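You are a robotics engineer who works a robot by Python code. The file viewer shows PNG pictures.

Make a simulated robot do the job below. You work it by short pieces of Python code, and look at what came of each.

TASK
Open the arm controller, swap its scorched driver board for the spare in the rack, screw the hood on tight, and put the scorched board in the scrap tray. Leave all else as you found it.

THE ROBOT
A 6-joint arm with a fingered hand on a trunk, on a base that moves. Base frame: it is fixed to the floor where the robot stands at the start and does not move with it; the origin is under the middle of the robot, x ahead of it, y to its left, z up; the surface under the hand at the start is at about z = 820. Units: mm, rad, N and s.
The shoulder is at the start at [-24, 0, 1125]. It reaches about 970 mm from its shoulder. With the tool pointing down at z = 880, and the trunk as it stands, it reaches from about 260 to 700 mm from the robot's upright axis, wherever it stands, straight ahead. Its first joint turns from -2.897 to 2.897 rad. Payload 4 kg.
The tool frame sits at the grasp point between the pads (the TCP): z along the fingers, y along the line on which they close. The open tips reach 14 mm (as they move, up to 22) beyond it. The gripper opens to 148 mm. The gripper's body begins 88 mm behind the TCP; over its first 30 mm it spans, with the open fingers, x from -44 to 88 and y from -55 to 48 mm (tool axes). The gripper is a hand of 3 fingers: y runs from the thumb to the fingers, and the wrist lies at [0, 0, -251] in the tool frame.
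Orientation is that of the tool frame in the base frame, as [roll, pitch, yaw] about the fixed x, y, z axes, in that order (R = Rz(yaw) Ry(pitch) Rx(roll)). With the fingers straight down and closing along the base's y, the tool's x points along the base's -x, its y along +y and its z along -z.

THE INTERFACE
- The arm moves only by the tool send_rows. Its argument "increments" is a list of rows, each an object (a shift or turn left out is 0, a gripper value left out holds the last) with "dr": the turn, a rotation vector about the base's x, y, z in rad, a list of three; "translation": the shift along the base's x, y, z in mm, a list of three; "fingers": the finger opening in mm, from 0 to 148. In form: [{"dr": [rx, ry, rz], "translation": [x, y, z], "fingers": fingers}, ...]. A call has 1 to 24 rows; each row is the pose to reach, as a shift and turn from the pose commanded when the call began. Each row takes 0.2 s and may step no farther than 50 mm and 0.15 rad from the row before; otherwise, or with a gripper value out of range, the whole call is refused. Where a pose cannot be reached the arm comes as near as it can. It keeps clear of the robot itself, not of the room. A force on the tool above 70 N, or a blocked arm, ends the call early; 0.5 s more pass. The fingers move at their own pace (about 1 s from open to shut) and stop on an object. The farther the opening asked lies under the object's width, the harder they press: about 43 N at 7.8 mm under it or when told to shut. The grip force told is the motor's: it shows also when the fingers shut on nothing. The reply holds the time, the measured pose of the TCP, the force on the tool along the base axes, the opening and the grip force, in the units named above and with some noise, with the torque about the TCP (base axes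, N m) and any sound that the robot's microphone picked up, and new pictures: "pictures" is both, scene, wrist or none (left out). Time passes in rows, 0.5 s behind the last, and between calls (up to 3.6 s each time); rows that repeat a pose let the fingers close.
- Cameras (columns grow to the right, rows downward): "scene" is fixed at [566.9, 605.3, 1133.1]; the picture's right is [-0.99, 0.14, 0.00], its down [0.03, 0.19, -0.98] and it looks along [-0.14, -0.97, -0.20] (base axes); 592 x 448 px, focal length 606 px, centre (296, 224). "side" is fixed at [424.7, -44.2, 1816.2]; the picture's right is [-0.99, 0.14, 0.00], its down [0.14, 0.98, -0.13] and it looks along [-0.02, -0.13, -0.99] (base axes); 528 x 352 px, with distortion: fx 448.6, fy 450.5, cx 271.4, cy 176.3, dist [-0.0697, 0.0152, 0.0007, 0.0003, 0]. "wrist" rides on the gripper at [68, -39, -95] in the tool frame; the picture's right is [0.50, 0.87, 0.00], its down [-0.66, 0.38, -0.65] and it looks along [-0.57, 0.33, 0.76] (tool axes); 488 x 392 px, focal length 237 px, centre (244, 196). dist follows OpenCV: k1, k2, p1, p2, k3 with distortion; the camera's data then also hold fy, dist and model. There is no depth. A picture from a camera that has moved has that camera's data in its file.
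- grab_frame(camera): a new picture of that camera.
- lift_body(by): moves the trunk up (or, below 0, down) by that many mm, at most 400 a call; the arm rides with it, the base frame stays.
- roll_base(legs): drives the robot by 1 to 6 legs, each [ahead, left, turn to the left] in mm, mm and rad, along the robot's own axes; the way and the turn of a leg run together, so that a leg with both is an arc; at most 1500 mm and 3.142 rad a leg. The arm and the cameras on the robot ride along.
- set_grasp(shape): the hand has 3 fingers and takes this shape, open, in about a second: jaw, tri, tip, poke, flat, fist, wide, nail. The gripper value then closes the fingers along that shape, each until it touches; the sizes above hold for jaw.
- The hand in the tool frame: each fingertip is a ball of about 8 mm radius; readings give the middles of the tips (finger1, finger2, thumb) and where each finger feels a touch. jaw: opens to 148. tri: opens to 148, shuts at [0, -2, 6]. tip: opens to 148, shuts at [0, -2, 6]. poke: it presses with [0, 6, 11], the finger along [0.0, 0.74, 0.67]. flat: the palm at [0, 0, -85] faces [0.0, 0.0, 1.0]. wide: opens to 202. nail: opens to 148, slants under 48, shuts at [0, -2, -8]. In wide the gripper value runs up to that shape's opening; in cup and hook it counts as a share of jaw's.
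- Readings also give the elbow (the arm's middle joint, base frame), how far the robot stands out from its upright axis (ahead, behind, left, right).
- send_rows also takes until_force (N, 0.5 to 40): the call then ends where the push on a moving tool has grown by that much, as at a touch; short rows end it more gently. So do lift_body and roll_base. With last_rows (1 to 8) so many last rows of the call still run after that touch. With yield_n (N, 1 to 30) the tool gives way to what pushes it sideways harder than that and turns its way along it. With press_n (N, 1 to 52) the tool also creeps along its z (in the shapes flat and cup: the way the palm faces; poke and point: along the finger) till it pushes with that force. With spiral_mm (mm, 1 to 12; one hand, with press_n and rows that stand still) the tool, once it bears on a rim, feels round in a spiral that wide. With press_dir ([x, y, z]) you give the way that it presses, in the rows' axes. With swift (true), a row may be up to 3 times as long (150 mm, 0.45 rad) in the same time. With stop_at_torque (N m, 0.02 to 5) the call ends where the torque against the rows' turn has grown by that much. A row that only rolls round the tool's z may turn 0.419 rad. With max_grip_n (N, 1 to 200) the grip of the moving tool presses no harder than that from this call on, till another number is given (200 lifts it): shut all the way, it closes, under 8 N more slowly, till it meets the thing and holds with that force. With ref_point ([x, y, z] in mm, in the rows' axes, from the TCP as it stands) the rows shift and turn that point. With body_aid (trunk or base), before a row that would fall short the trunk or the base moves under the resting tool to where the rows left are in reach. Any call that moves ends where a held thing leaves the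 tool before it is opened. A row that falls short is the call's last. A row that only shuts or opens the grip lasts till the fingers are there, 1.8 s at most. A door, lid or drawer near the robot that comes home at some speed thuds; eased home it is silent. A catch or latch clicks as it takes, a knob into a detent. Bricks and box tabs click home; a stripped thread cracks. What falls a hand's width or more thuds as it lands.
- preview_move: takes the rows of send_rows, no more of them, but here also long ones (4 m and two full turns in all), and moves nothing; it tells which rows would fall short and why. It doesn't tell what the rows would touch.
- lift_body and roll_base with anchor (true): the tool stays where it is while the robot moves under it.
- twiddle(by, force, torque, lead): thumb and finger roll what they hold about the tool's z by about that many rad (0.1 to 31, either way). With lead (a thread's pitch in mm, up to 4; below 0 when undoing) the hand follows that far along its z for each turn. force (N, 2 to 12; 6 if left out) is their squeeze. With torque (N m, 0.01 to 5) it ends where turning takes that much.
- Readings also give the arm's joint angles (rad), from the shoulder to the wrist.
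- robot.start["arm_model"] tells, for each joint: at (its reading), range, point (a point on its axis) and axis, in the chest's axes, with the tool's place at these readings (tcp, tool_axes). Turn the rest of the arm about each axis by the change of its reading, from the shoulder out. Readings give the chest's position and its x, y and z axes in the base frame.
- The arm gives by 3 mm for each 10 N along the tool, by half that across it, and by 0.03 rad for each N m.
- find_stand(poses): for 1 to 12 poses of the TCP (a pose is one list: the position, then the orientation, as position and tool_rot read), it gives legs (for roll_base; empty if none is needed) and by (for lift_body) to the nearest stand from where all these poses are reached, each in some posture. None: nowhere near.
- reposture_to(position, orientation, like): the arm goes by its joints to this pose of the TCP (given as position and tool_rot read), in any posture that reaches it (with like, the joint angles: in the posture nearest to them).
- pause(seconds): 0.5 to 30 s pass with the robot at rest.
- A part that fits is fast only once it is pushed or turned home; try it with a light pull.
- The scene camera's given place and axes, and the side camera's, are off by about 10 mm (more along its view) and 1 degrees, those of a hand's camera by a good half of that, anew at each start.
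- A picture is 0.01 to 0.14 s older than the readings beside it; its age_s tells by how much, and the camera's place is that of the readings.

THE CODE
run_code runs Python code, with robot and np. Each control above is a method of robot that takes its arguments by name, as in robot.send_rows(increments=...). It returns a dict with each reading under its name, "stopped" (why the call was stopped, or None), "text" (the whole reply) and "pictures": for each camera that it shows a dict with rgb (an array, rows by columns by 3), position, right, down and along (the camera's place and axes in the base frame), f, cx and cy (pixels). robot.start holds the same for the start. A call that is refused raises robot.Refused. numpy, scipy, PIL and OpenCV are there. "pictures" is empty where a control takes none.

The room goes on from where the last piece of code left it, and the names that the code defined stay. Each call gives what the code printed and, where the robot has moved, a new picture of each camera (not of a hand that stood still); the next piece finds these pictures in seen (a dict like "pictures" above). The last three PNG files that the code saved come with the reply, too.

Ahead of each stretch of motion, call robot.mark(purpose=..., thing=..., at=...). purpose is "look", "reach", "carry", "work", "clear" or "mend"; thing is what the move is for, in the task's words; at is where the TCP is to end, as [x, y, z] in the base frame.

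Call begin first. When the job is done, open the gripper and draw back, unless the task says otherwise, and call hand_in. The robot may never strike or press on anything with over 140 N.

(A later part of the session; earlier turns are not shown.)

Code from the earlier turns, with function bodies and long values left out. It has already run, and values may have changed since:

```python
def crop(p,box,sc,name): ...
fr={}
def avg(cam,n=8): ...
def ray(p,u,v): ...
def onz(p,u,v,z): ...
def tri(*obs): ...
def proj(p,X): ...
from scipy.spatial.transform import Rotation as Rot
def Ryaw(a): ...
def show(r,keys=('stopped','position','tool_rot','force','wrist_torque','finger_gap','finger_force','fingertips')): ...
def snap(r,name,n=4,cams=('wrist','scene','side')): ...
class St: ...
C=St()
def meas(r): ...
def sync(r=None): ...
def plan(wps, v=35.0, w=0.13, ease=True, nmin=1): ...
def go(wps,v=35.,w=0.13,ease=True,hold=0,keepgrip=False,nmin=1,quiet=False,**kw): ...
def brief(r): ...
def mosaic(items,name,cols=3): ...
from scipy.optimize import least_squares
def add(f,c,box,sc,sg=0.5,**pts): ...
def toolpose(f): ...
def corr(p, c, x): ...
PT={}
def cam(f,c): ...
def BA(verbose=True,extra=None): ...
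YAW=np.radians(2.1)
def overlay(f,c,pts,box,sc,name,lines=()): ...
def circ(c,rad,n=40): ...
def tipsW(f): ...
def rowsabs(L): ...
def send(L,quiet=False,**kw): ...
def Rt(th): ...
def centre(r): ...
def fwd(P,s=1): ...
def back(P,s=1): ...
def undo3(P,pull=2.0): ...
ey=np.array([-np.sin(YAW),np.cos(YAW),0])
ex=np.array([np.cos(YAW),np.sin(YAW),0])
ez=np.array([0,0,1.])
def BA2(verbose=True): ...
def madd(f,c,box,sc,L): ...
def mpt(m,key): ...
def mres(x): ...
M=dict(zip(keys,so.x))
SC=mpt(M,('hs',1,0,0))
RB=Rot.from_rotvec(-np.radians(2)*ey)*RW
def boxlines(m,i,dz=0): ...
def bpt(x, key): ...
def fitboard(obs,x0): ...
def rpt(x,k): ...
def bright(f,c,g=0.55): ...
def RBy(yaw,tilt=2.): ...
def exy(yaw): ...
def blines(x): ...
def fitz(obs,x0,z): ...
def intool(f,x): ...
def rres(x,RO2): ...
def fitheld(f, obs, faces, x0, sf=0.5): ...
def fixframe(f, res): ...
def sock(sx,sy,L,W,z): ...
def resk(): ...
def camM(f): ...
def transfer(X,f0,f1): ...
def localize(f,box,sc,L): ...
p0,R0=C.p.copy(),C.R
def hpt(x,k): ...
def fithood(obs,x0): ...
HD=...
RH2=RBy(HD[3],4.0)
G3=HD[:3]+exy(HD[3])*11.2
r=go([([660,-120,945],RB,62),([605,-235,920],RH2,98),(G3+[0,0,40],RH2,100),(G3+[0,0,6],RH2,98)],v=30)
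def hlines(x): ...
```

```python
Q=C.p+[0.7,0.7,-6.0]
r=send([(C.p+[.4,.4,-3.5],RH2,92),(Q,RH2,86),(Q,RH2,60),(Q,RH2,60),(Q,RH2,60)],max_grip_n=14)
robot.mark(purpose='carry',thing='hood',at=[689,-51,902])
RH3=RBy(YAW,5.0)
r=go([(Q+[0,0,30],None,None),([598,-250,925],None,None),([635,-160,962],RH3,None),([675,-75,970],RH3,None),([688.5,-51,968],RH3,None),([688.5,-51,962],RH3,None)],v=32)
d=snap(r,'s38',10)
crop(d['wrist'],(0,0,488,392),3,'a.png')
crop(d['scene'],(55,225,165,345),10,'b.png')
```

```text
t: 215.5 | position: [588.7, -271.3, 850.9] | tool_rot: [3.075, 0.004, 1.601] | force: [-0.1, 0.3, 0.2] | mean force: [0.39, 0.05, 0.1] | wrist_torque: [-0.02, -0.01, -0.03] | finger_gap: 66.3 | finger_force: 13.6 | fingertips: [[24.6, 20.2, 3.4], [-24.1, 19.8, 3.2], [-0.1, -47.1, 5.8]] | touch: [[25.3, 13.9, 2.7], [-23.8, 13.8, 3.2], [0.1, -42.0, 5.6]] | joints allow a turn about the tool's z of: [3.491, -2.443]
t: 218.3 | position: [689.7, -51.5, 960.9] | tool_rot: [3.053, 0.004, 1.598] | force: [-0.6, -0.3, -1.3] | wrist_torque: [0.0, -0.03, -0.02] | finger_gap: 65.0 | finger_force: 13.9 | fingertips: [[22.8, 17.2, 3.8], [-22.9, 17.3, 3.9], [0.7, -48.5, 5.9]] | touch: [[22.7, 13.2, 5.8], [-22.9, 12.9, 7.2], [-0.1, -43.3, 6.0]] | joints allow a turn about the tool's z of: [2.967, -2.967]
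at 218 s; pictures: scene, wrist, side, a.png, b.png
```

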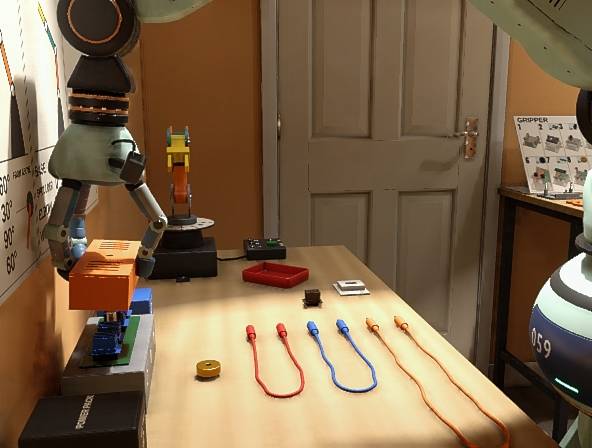

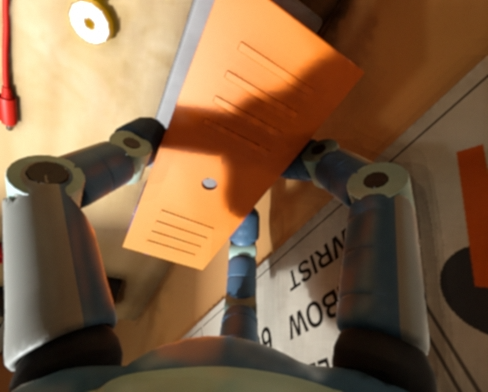

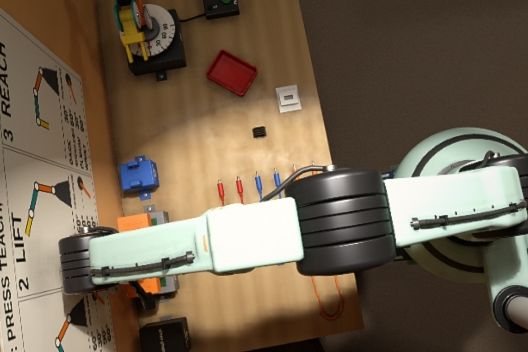

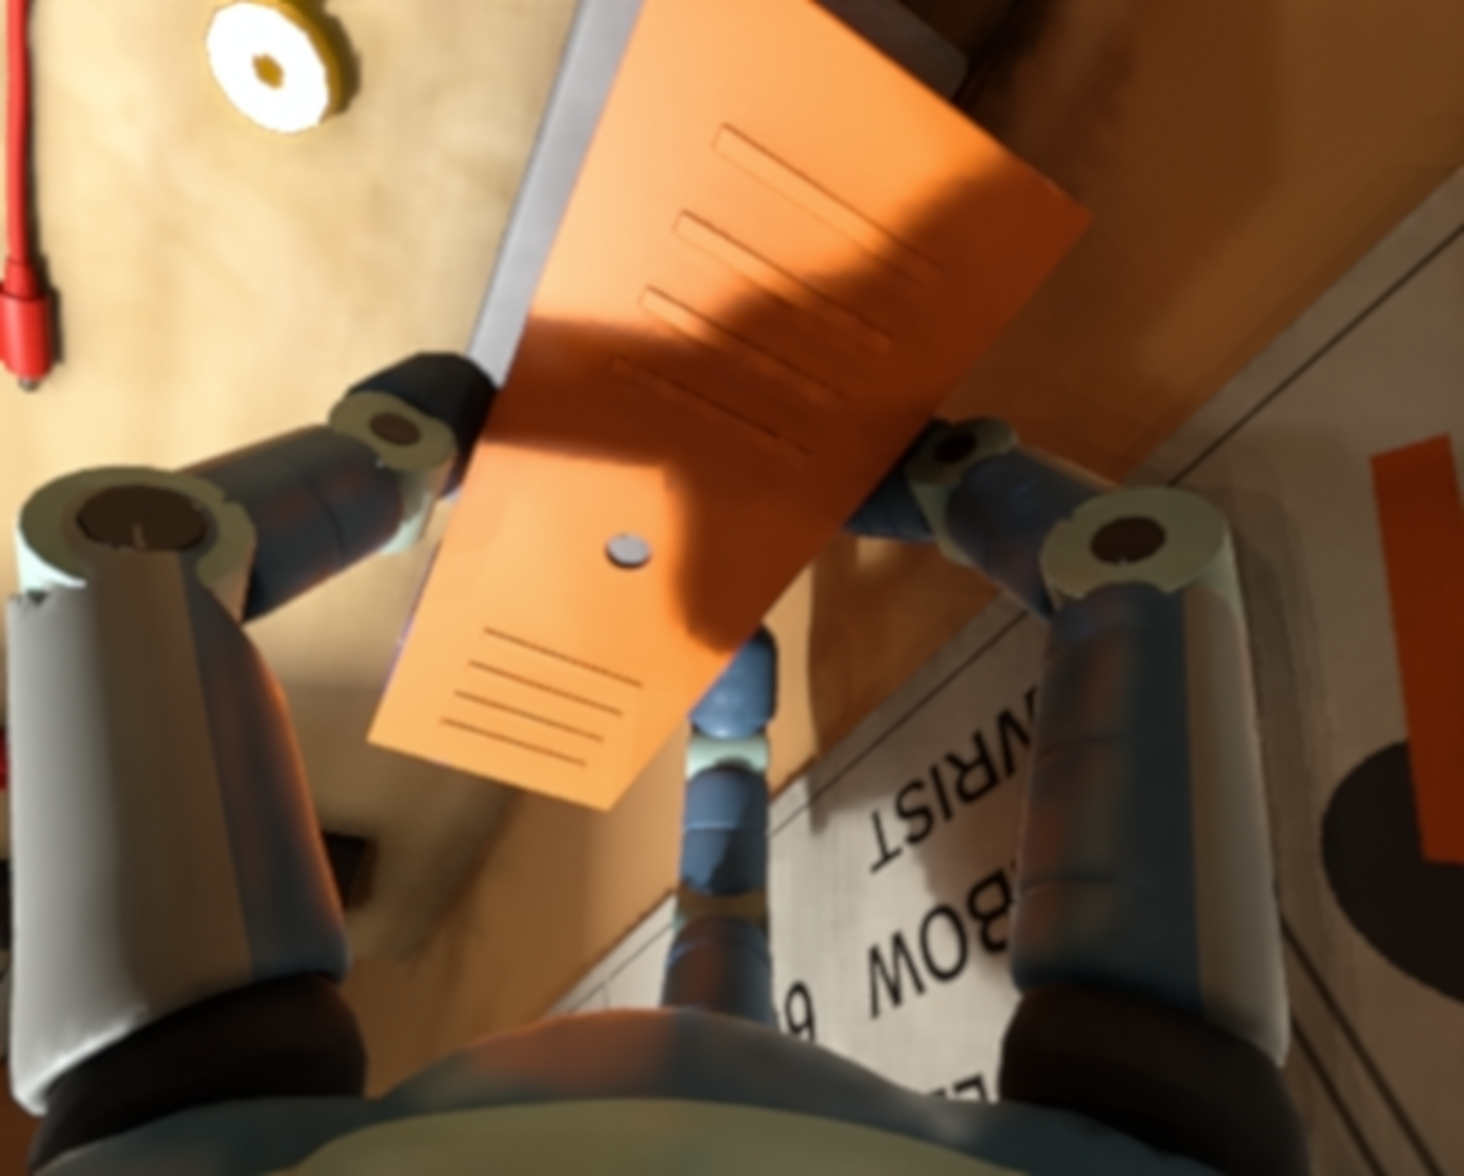

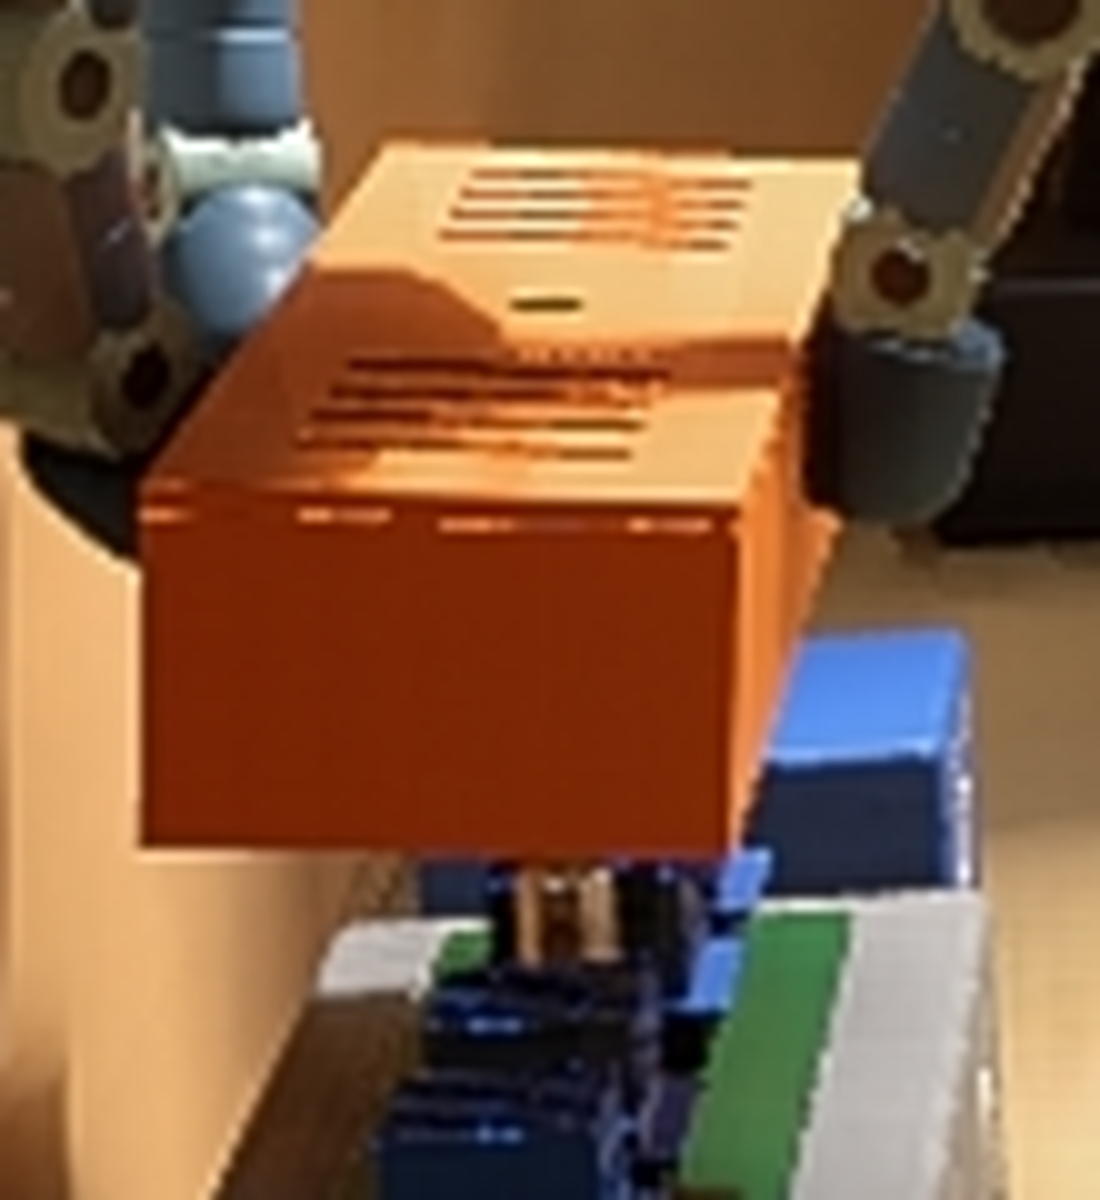

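```python
def frame_by_pts(f,L):
    fixframe(f,lambda:np.concatenate([proj(cam(f,'wrist'),PT[k])-uv for k,uv in L]))
frame_by_pts('s38',[('nutT',(267/3,70/3)),('p1',(22/3,333/3))])
HO=[('s38','wrist',(0,0),3,[(('t',-1,-1),(366,741)),(('t',1,-1),(607,812)),(('t',1,1),(1094,215)),(('t',0,0),(628,550))]),
('s38','scene',(55,225),10,[(('t',1,-1),(384,143)),(('t',1,1),(138,487)),(('t',-1,1),(740,505)),(('b',1,1),(140,846)),(('b',-1,1),(727,863)),(('t',0,0),(546,303))])]
H38=fithood(HO,[675,-51,967,.036,0,0])
ST=np.array([M['cx'],M['cy'],M['zs']]); print(ST,PT['stud'],PT['nut'])
overlay('s38','scene',[H38[:3],ST],(55,225,165,345),10,'b.png',hlines(H38)+[[hpt(H38,('b',1,1)),hpt(H38,('b',-1,1)),hpt(H38,('b',-1,-1))]])
```

```text
frame [-0.243 -0.985  1.306  0.001  0.     0.002] 0.55
hood [673.864 -51.69  967.484   0.032  -0.008  -0.085] sd [0.139 0.148 0.162 0.002 0.002 0.006] rms 0.27
[675.6667 -51.4209 921.3212] [676.0006 -51.9387 920.3821] [675.5645 -51.0235 919.6913]
at 218 s; pictures: b.png
```

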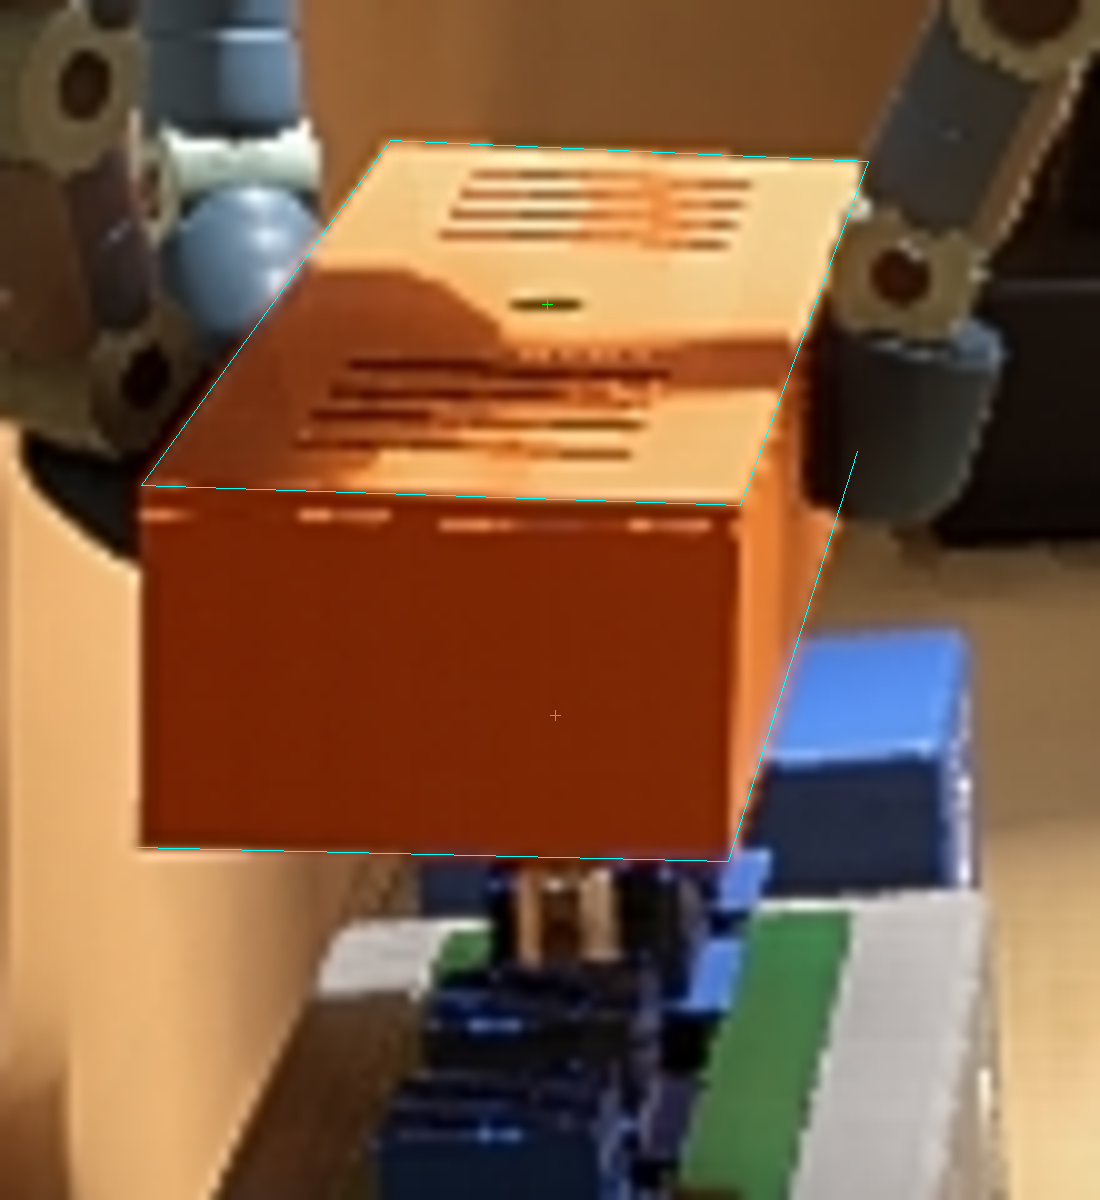

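```python
RH4=Rot.from_rotvec(0.007*ex)*RBy(YAW+0.004,2.0)
Q=C.p+[1.5,0.3,0]
r=go([(Q+[-0.5,0,-8],RH4,None),(Q+[0,0,-42],RH4,None)],v=6,ease=False,until_force=4)
d=snap(r,'s39',10)
crop(d['wrist'],(0,0,488,392),3,'a.png')
crop(d['scene'],(55,260,165,380),10,'b.png')
crop(bright('s39','wrist',.7),(190,165,230,205),16,'c.png')
```

```text
t: 220.4 | position: [691.3, -50.3, 919.5] | tool_rot: [3.104, -0.001, 1.605] | force: [0.4, -1.1, -0.1] | wrist_torque: [0.0, -0.04, 0.02] | finger_gap: 65.0 | finger_force: 13.7 | fingertips: [[24.5, 16.9, 3.4], [-22.9, 17.3, 3.9], [0.7, -48.5, 5.9]] | touch: [[23.6, 12.3, 5.1], [-22.8, 13.3, 5.4], [0.4, -43.0, 5.9]] | joints allow a turn about the tool's z of: [2.967, -2.967]
at 220 s; pictures: scene, wrist, side, a.png, b.png, c.png
```

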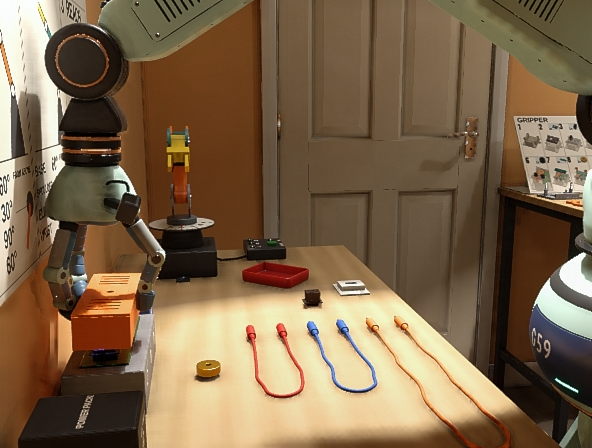

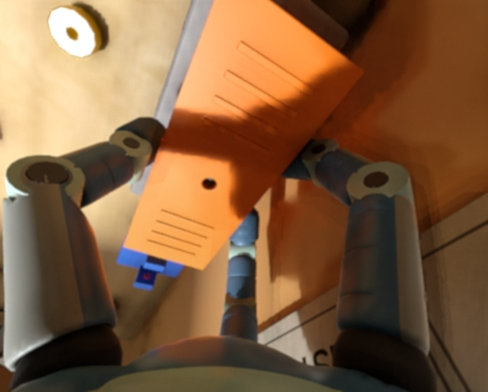

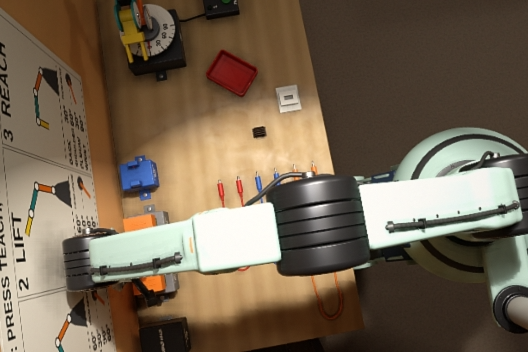

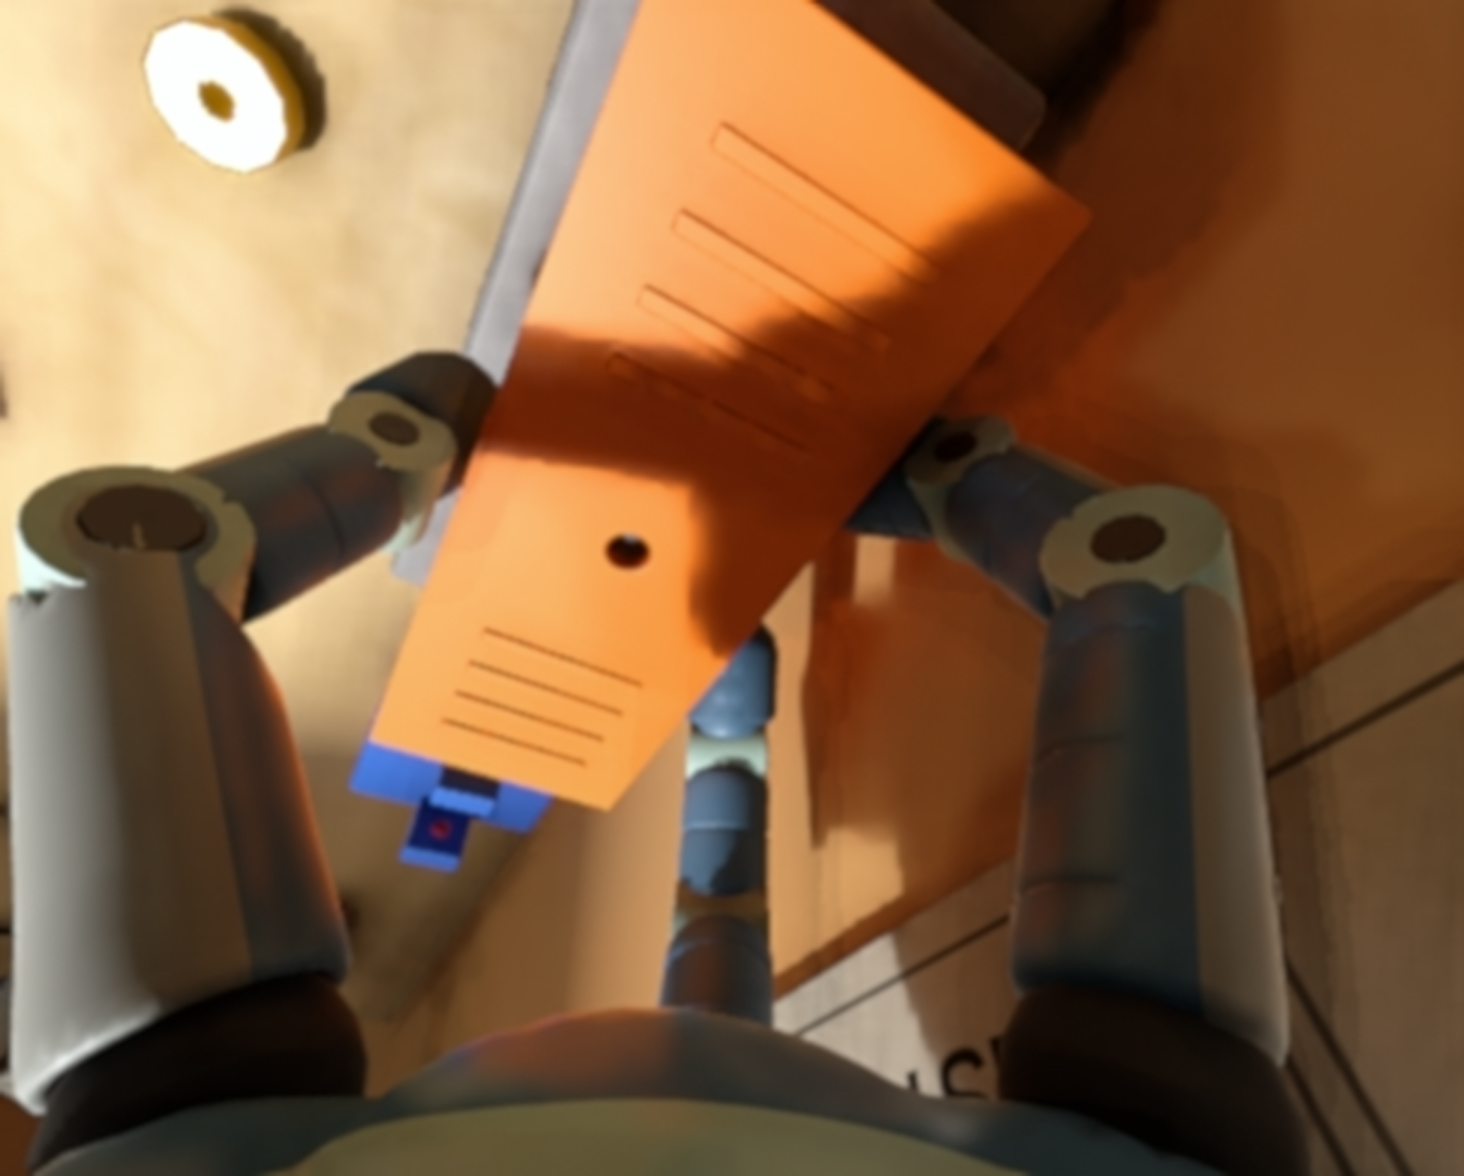

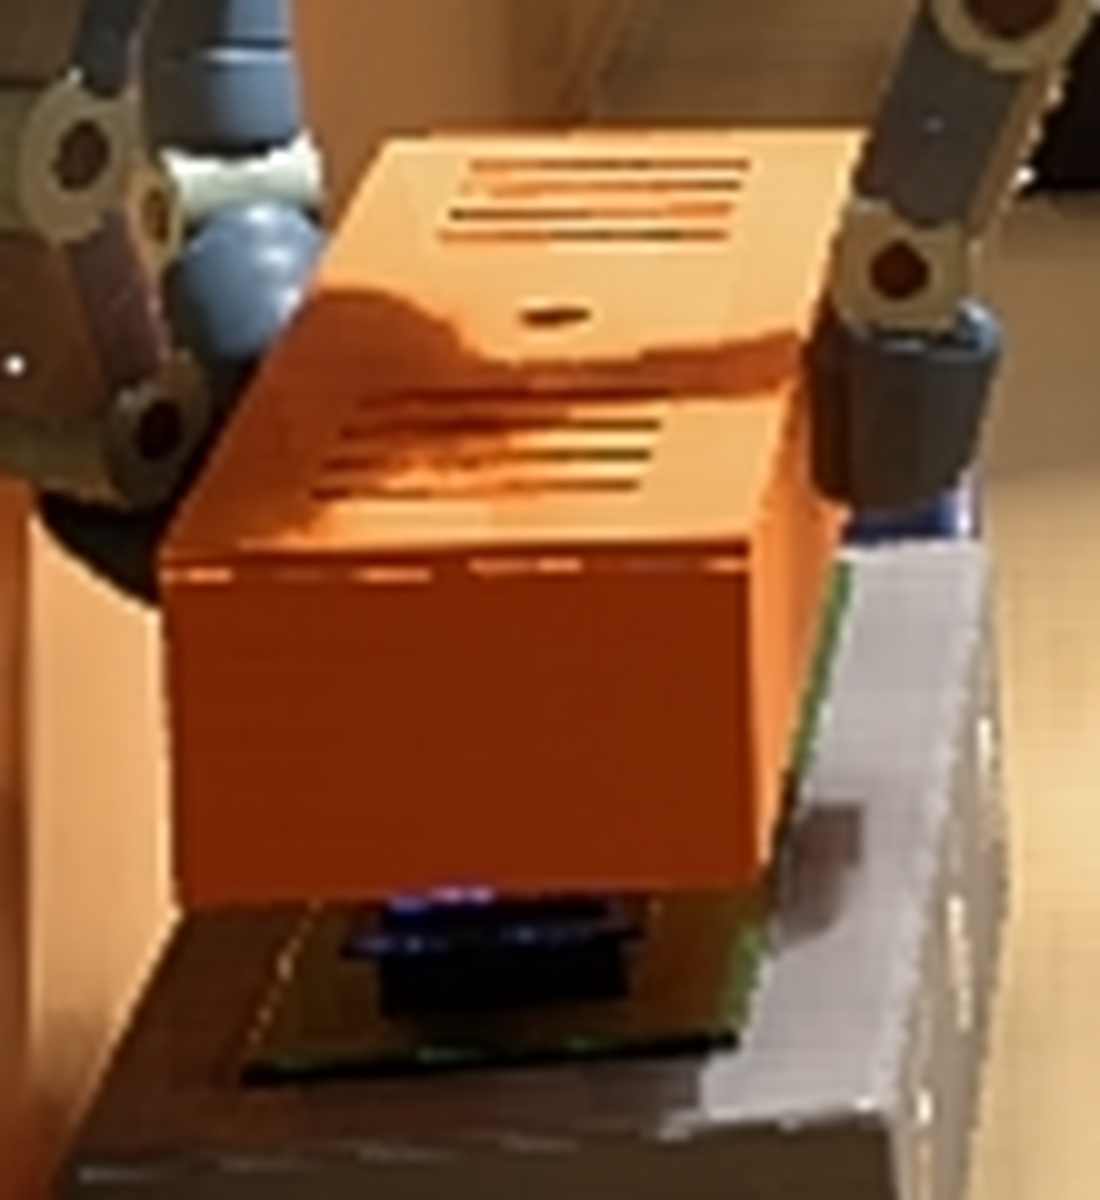

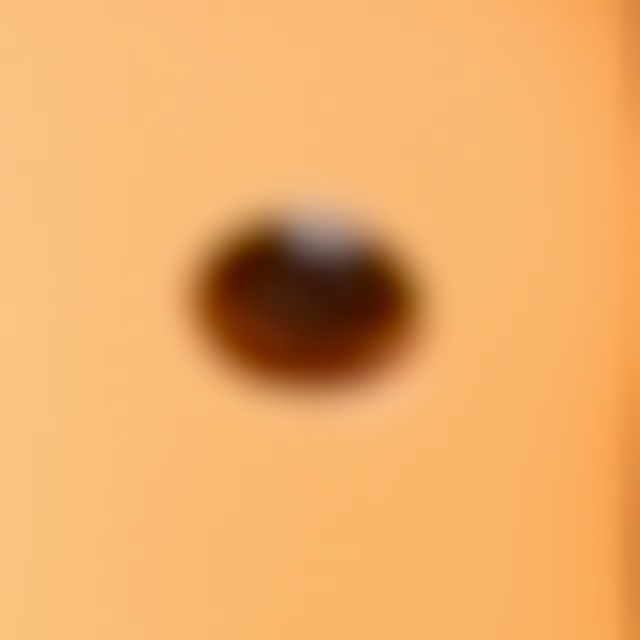

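```python
Q=C.p.copy()
r=go([([Q[0]-0.2,Q[1]-0.3,912],None,None),([Q[0]-0.5,Q[1]-0.3,896],None,None)],v=2,ease=False,until_force=5)
d=snap(r,'s40',10)
crop(d['wrist'],(0,0,488,392),3,'a.png')
mosaic([(fr[k]['scene'],(55,270,165,390),8) for k in ('s11','s40')],'b.png',2)
```

```text
t: 223.2 | position: [691.5, -52.7, 902.7] | tool_rot: [3.106, 0.0, 1.606] | force: [-0.7, 0.9, 1.7] | wrist_torque: [0.05, 0.08, -0.04] | finger_gap: 65.1 | finger_force: 14.0 | fingertips: [[24.5, 16.9, 3.4], [-22.9, 17.3, 3.9], [0.7, -48.5, 5.9]] | touch: [[23.6, 11.8, 5.5], [-22.6, 13.2, 6.2], [-0.2, -43.9, 6.0]] | joints allow a turn about the tool's z of: [2.967, -2.967] | stopped in row 11: the force on the tool changed by as much as was asked; the commanded pose now lies on the row's line, as far along as the tool got
at 223 s; pictures: scene, wrist, side, a.png, b.png
```

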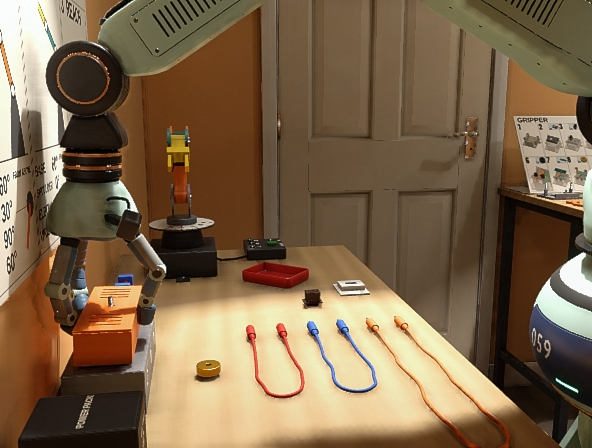

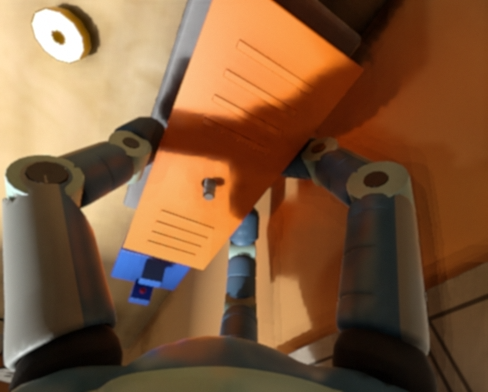

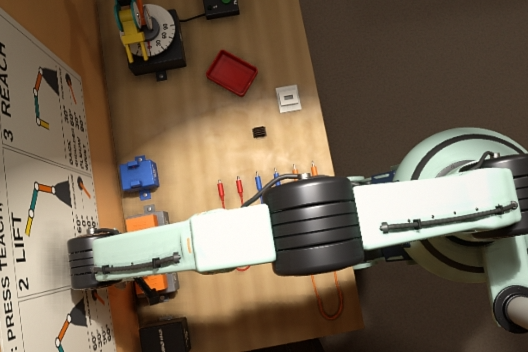

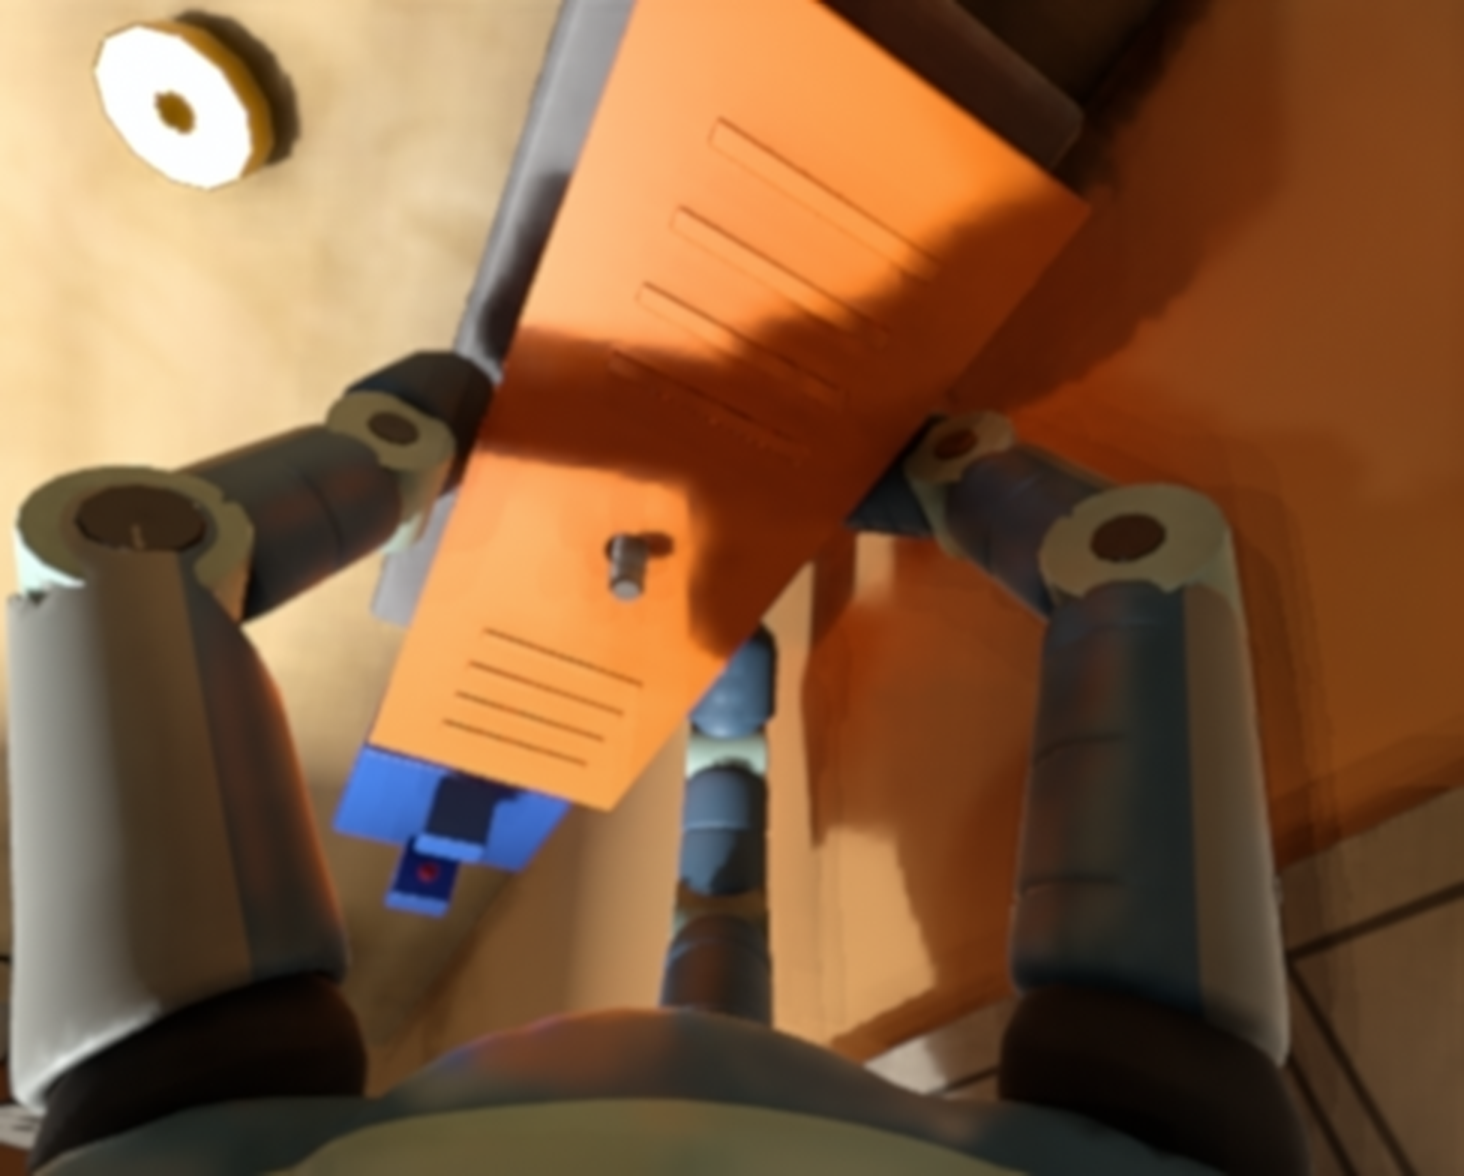

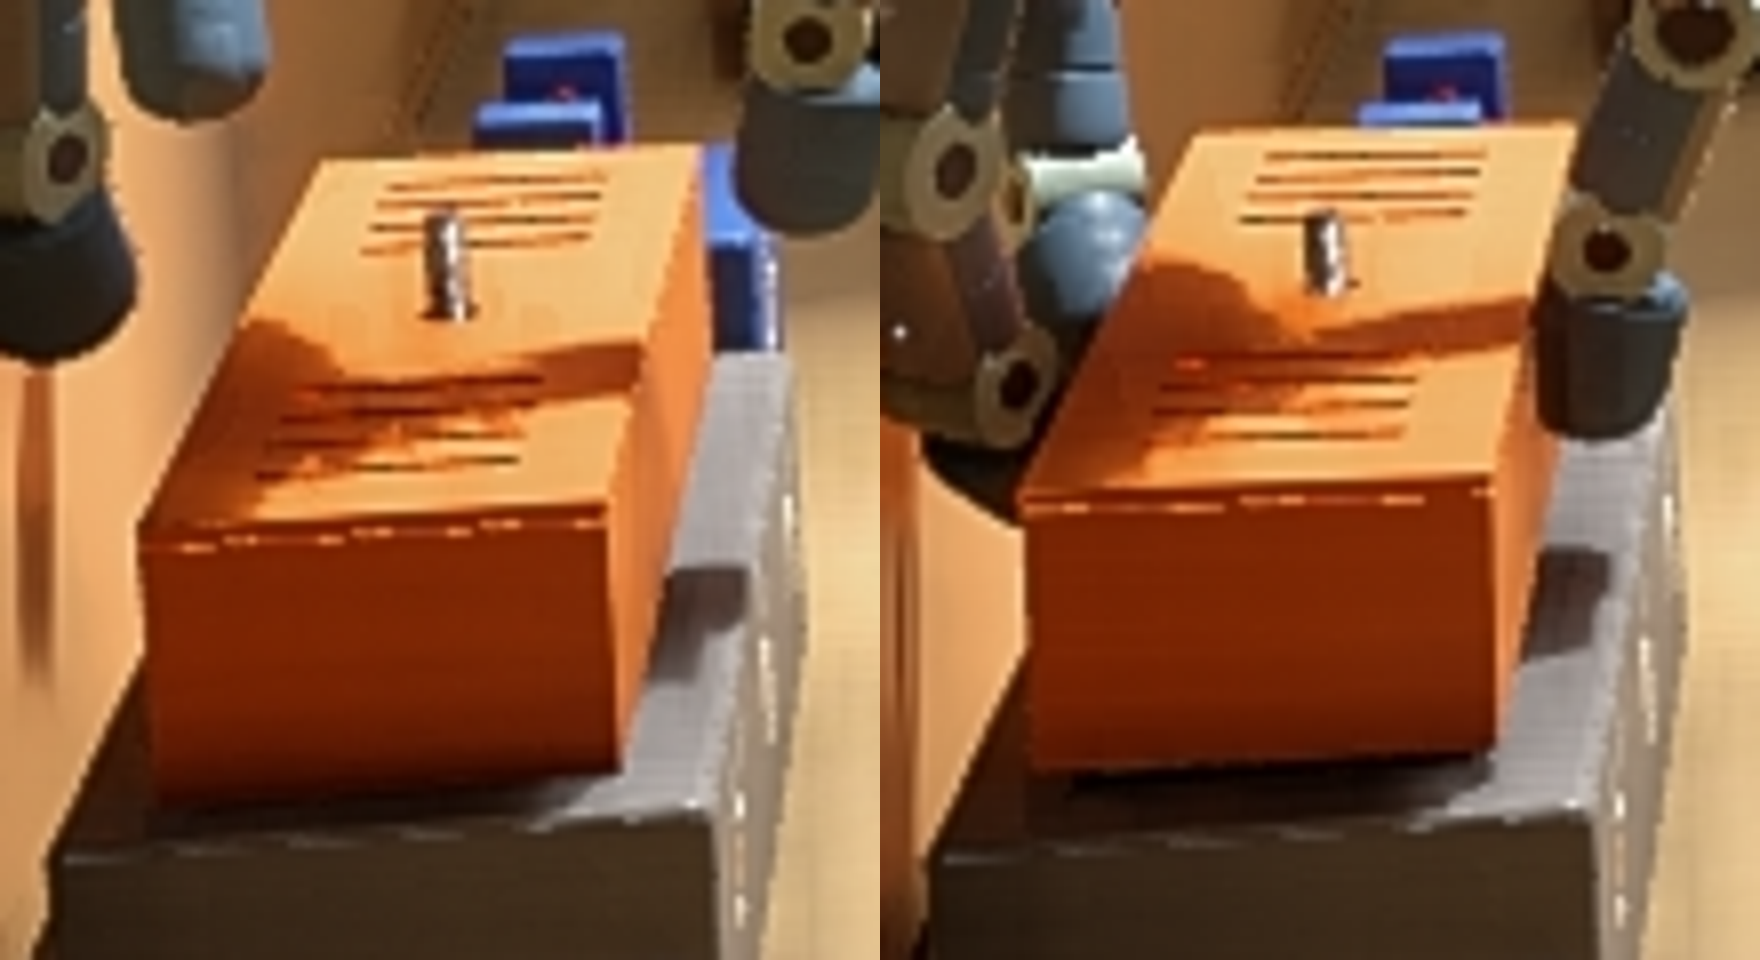

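```python
frame_by_pts('s40',[('nutT',(175/3,111/3)),('stud',(627/3,589/3))])
H40=fithood([('s40','wrist',(0,0),3,[(('t',-1,-1),(367,742)),(('t',1,-1),(609,812)),(('t',1,1),(1090,206)),(('t',0,0),(627,550))]),
('s40','scene',(55,270),8,[(('t',1,-1),(1196-880,133)),(('t',-1,-1),(1578-880,122)),(('t',1,1),(1018-880,492)),(('t',-1,1),(1492-880,473)),(('b',1,1),(1033-880,772)),(('b',-1,1),(1497-880,750))])],[675,-51,910,.036,0,0])
H11=fithood([('s11','wrist',(0,0),3,[(('t',-1,-1),(426,632)),(('t',1,-1),(632,695)),(('t',1,1),(1026,160))]),
('s11','scene',(55,270),8,[(('t',1,-1),(322,160)),(('t',-1,-1),(700,147)),(('t',1,1),(140,524)),(('t',-1,1),(610,501)),(('b',1,1),(157,805)),(('b',-1,1),(620,772))])],[675,-51,907,.036,0,0])
def loc(X): X=X-ST; return np.array([X@ex,X@ey,X[2]+ST[2]]).round(1)
for k in (('b',-1,1),('b',-1,-1),('b',1,1),('b',1,-1),('t',0,0)): print(k,loc(hpt(H40,k)),loc(hpt(H11,k)))
```

```text
frame [ 0.491 -0.231 -0.032  0.    -0.    -0.001] 0.15
hood [675.506 -52.244 910.448   0.049  -0.009  -0.033] sd [0.145 0.164 0.174 0.002 0.002 0.006] rms 0.37
hood [675.582 -51.873 906.689   0.039  -0.007  -0.01 ] sd [0.164 0.198 0.211 0.002 0.003 0.007] rms 0.18
('b', -1, 1) [-27.6  73.  872.5] [-27.6  73.7 869.6]
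('b', -1, -1) [-25.9 -76.  874.1] [-27.4 -75.3 870.6]
('b', 1, 1) [ 27.8  73.6 874.2] [ 27.9  73.9 870.1]
('b', 1, -1) [ 29.6 -75.4 875.9] [ 28.1 -75.1 871.2]
('t', 0, 0) [ -0.2  -0.8 910.4] [ -0.1  -0.4 906.7]
at 223 s; pictures: none, as the robot has not moved
```

```python
robot.mark(purpose='work',thing='hood',at=[690,-51,899])
Rn=Rot.from_rotvec(0.012*ey+0.004*ex-0.012*ez)*C.R
Q=C.p+ey*1.0-ex*0.4
r=send([(Q+[0,0,0.7],Rn,None),(Q+[0,0,0.7],Rn,None)],quiet=True)
r=go([(Q+[0,0,-7],None,None)],v=1.2,ease=False,until_force=6)
d=snap(r,'s41',10)
crop(d['wrist'],(0,0,488,392),3,'a.png')
mosaic([(fr[k]['scene'],(55,270,165,390),8) for k in ('s11','s41')],'b.png',2)
```

```text
t: 225.8 | position: [690.7, -50.9, 898.5] | tool_rot: [3.118, -0.002, 1.596] | force: [0.7, 0.5, 2.0] | wrist_torque: [-0.01, 0.11, 0.01] | finger_gap: 65.0 | finger_force: 14.4 | fingertips: [[24.5, 16.9, 3.4], [-22.9, 17.3, 3.9], [0.7, -48.5, 5.9]] | touch: [[24.1, 12.0, 4.9], [-23.0, 12.8, 6.5], [0.2, -44.3, 6.4]] | joints allow a turn about the tool's z of: [2.967, -2.967] | stopped in row 7: the force on the tool changed by as much as was asked; the commanded pose now lies on the row's line, as far along as the tool got
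at 226 s; pictures: scene, wrist, side, a.png, b.png
```

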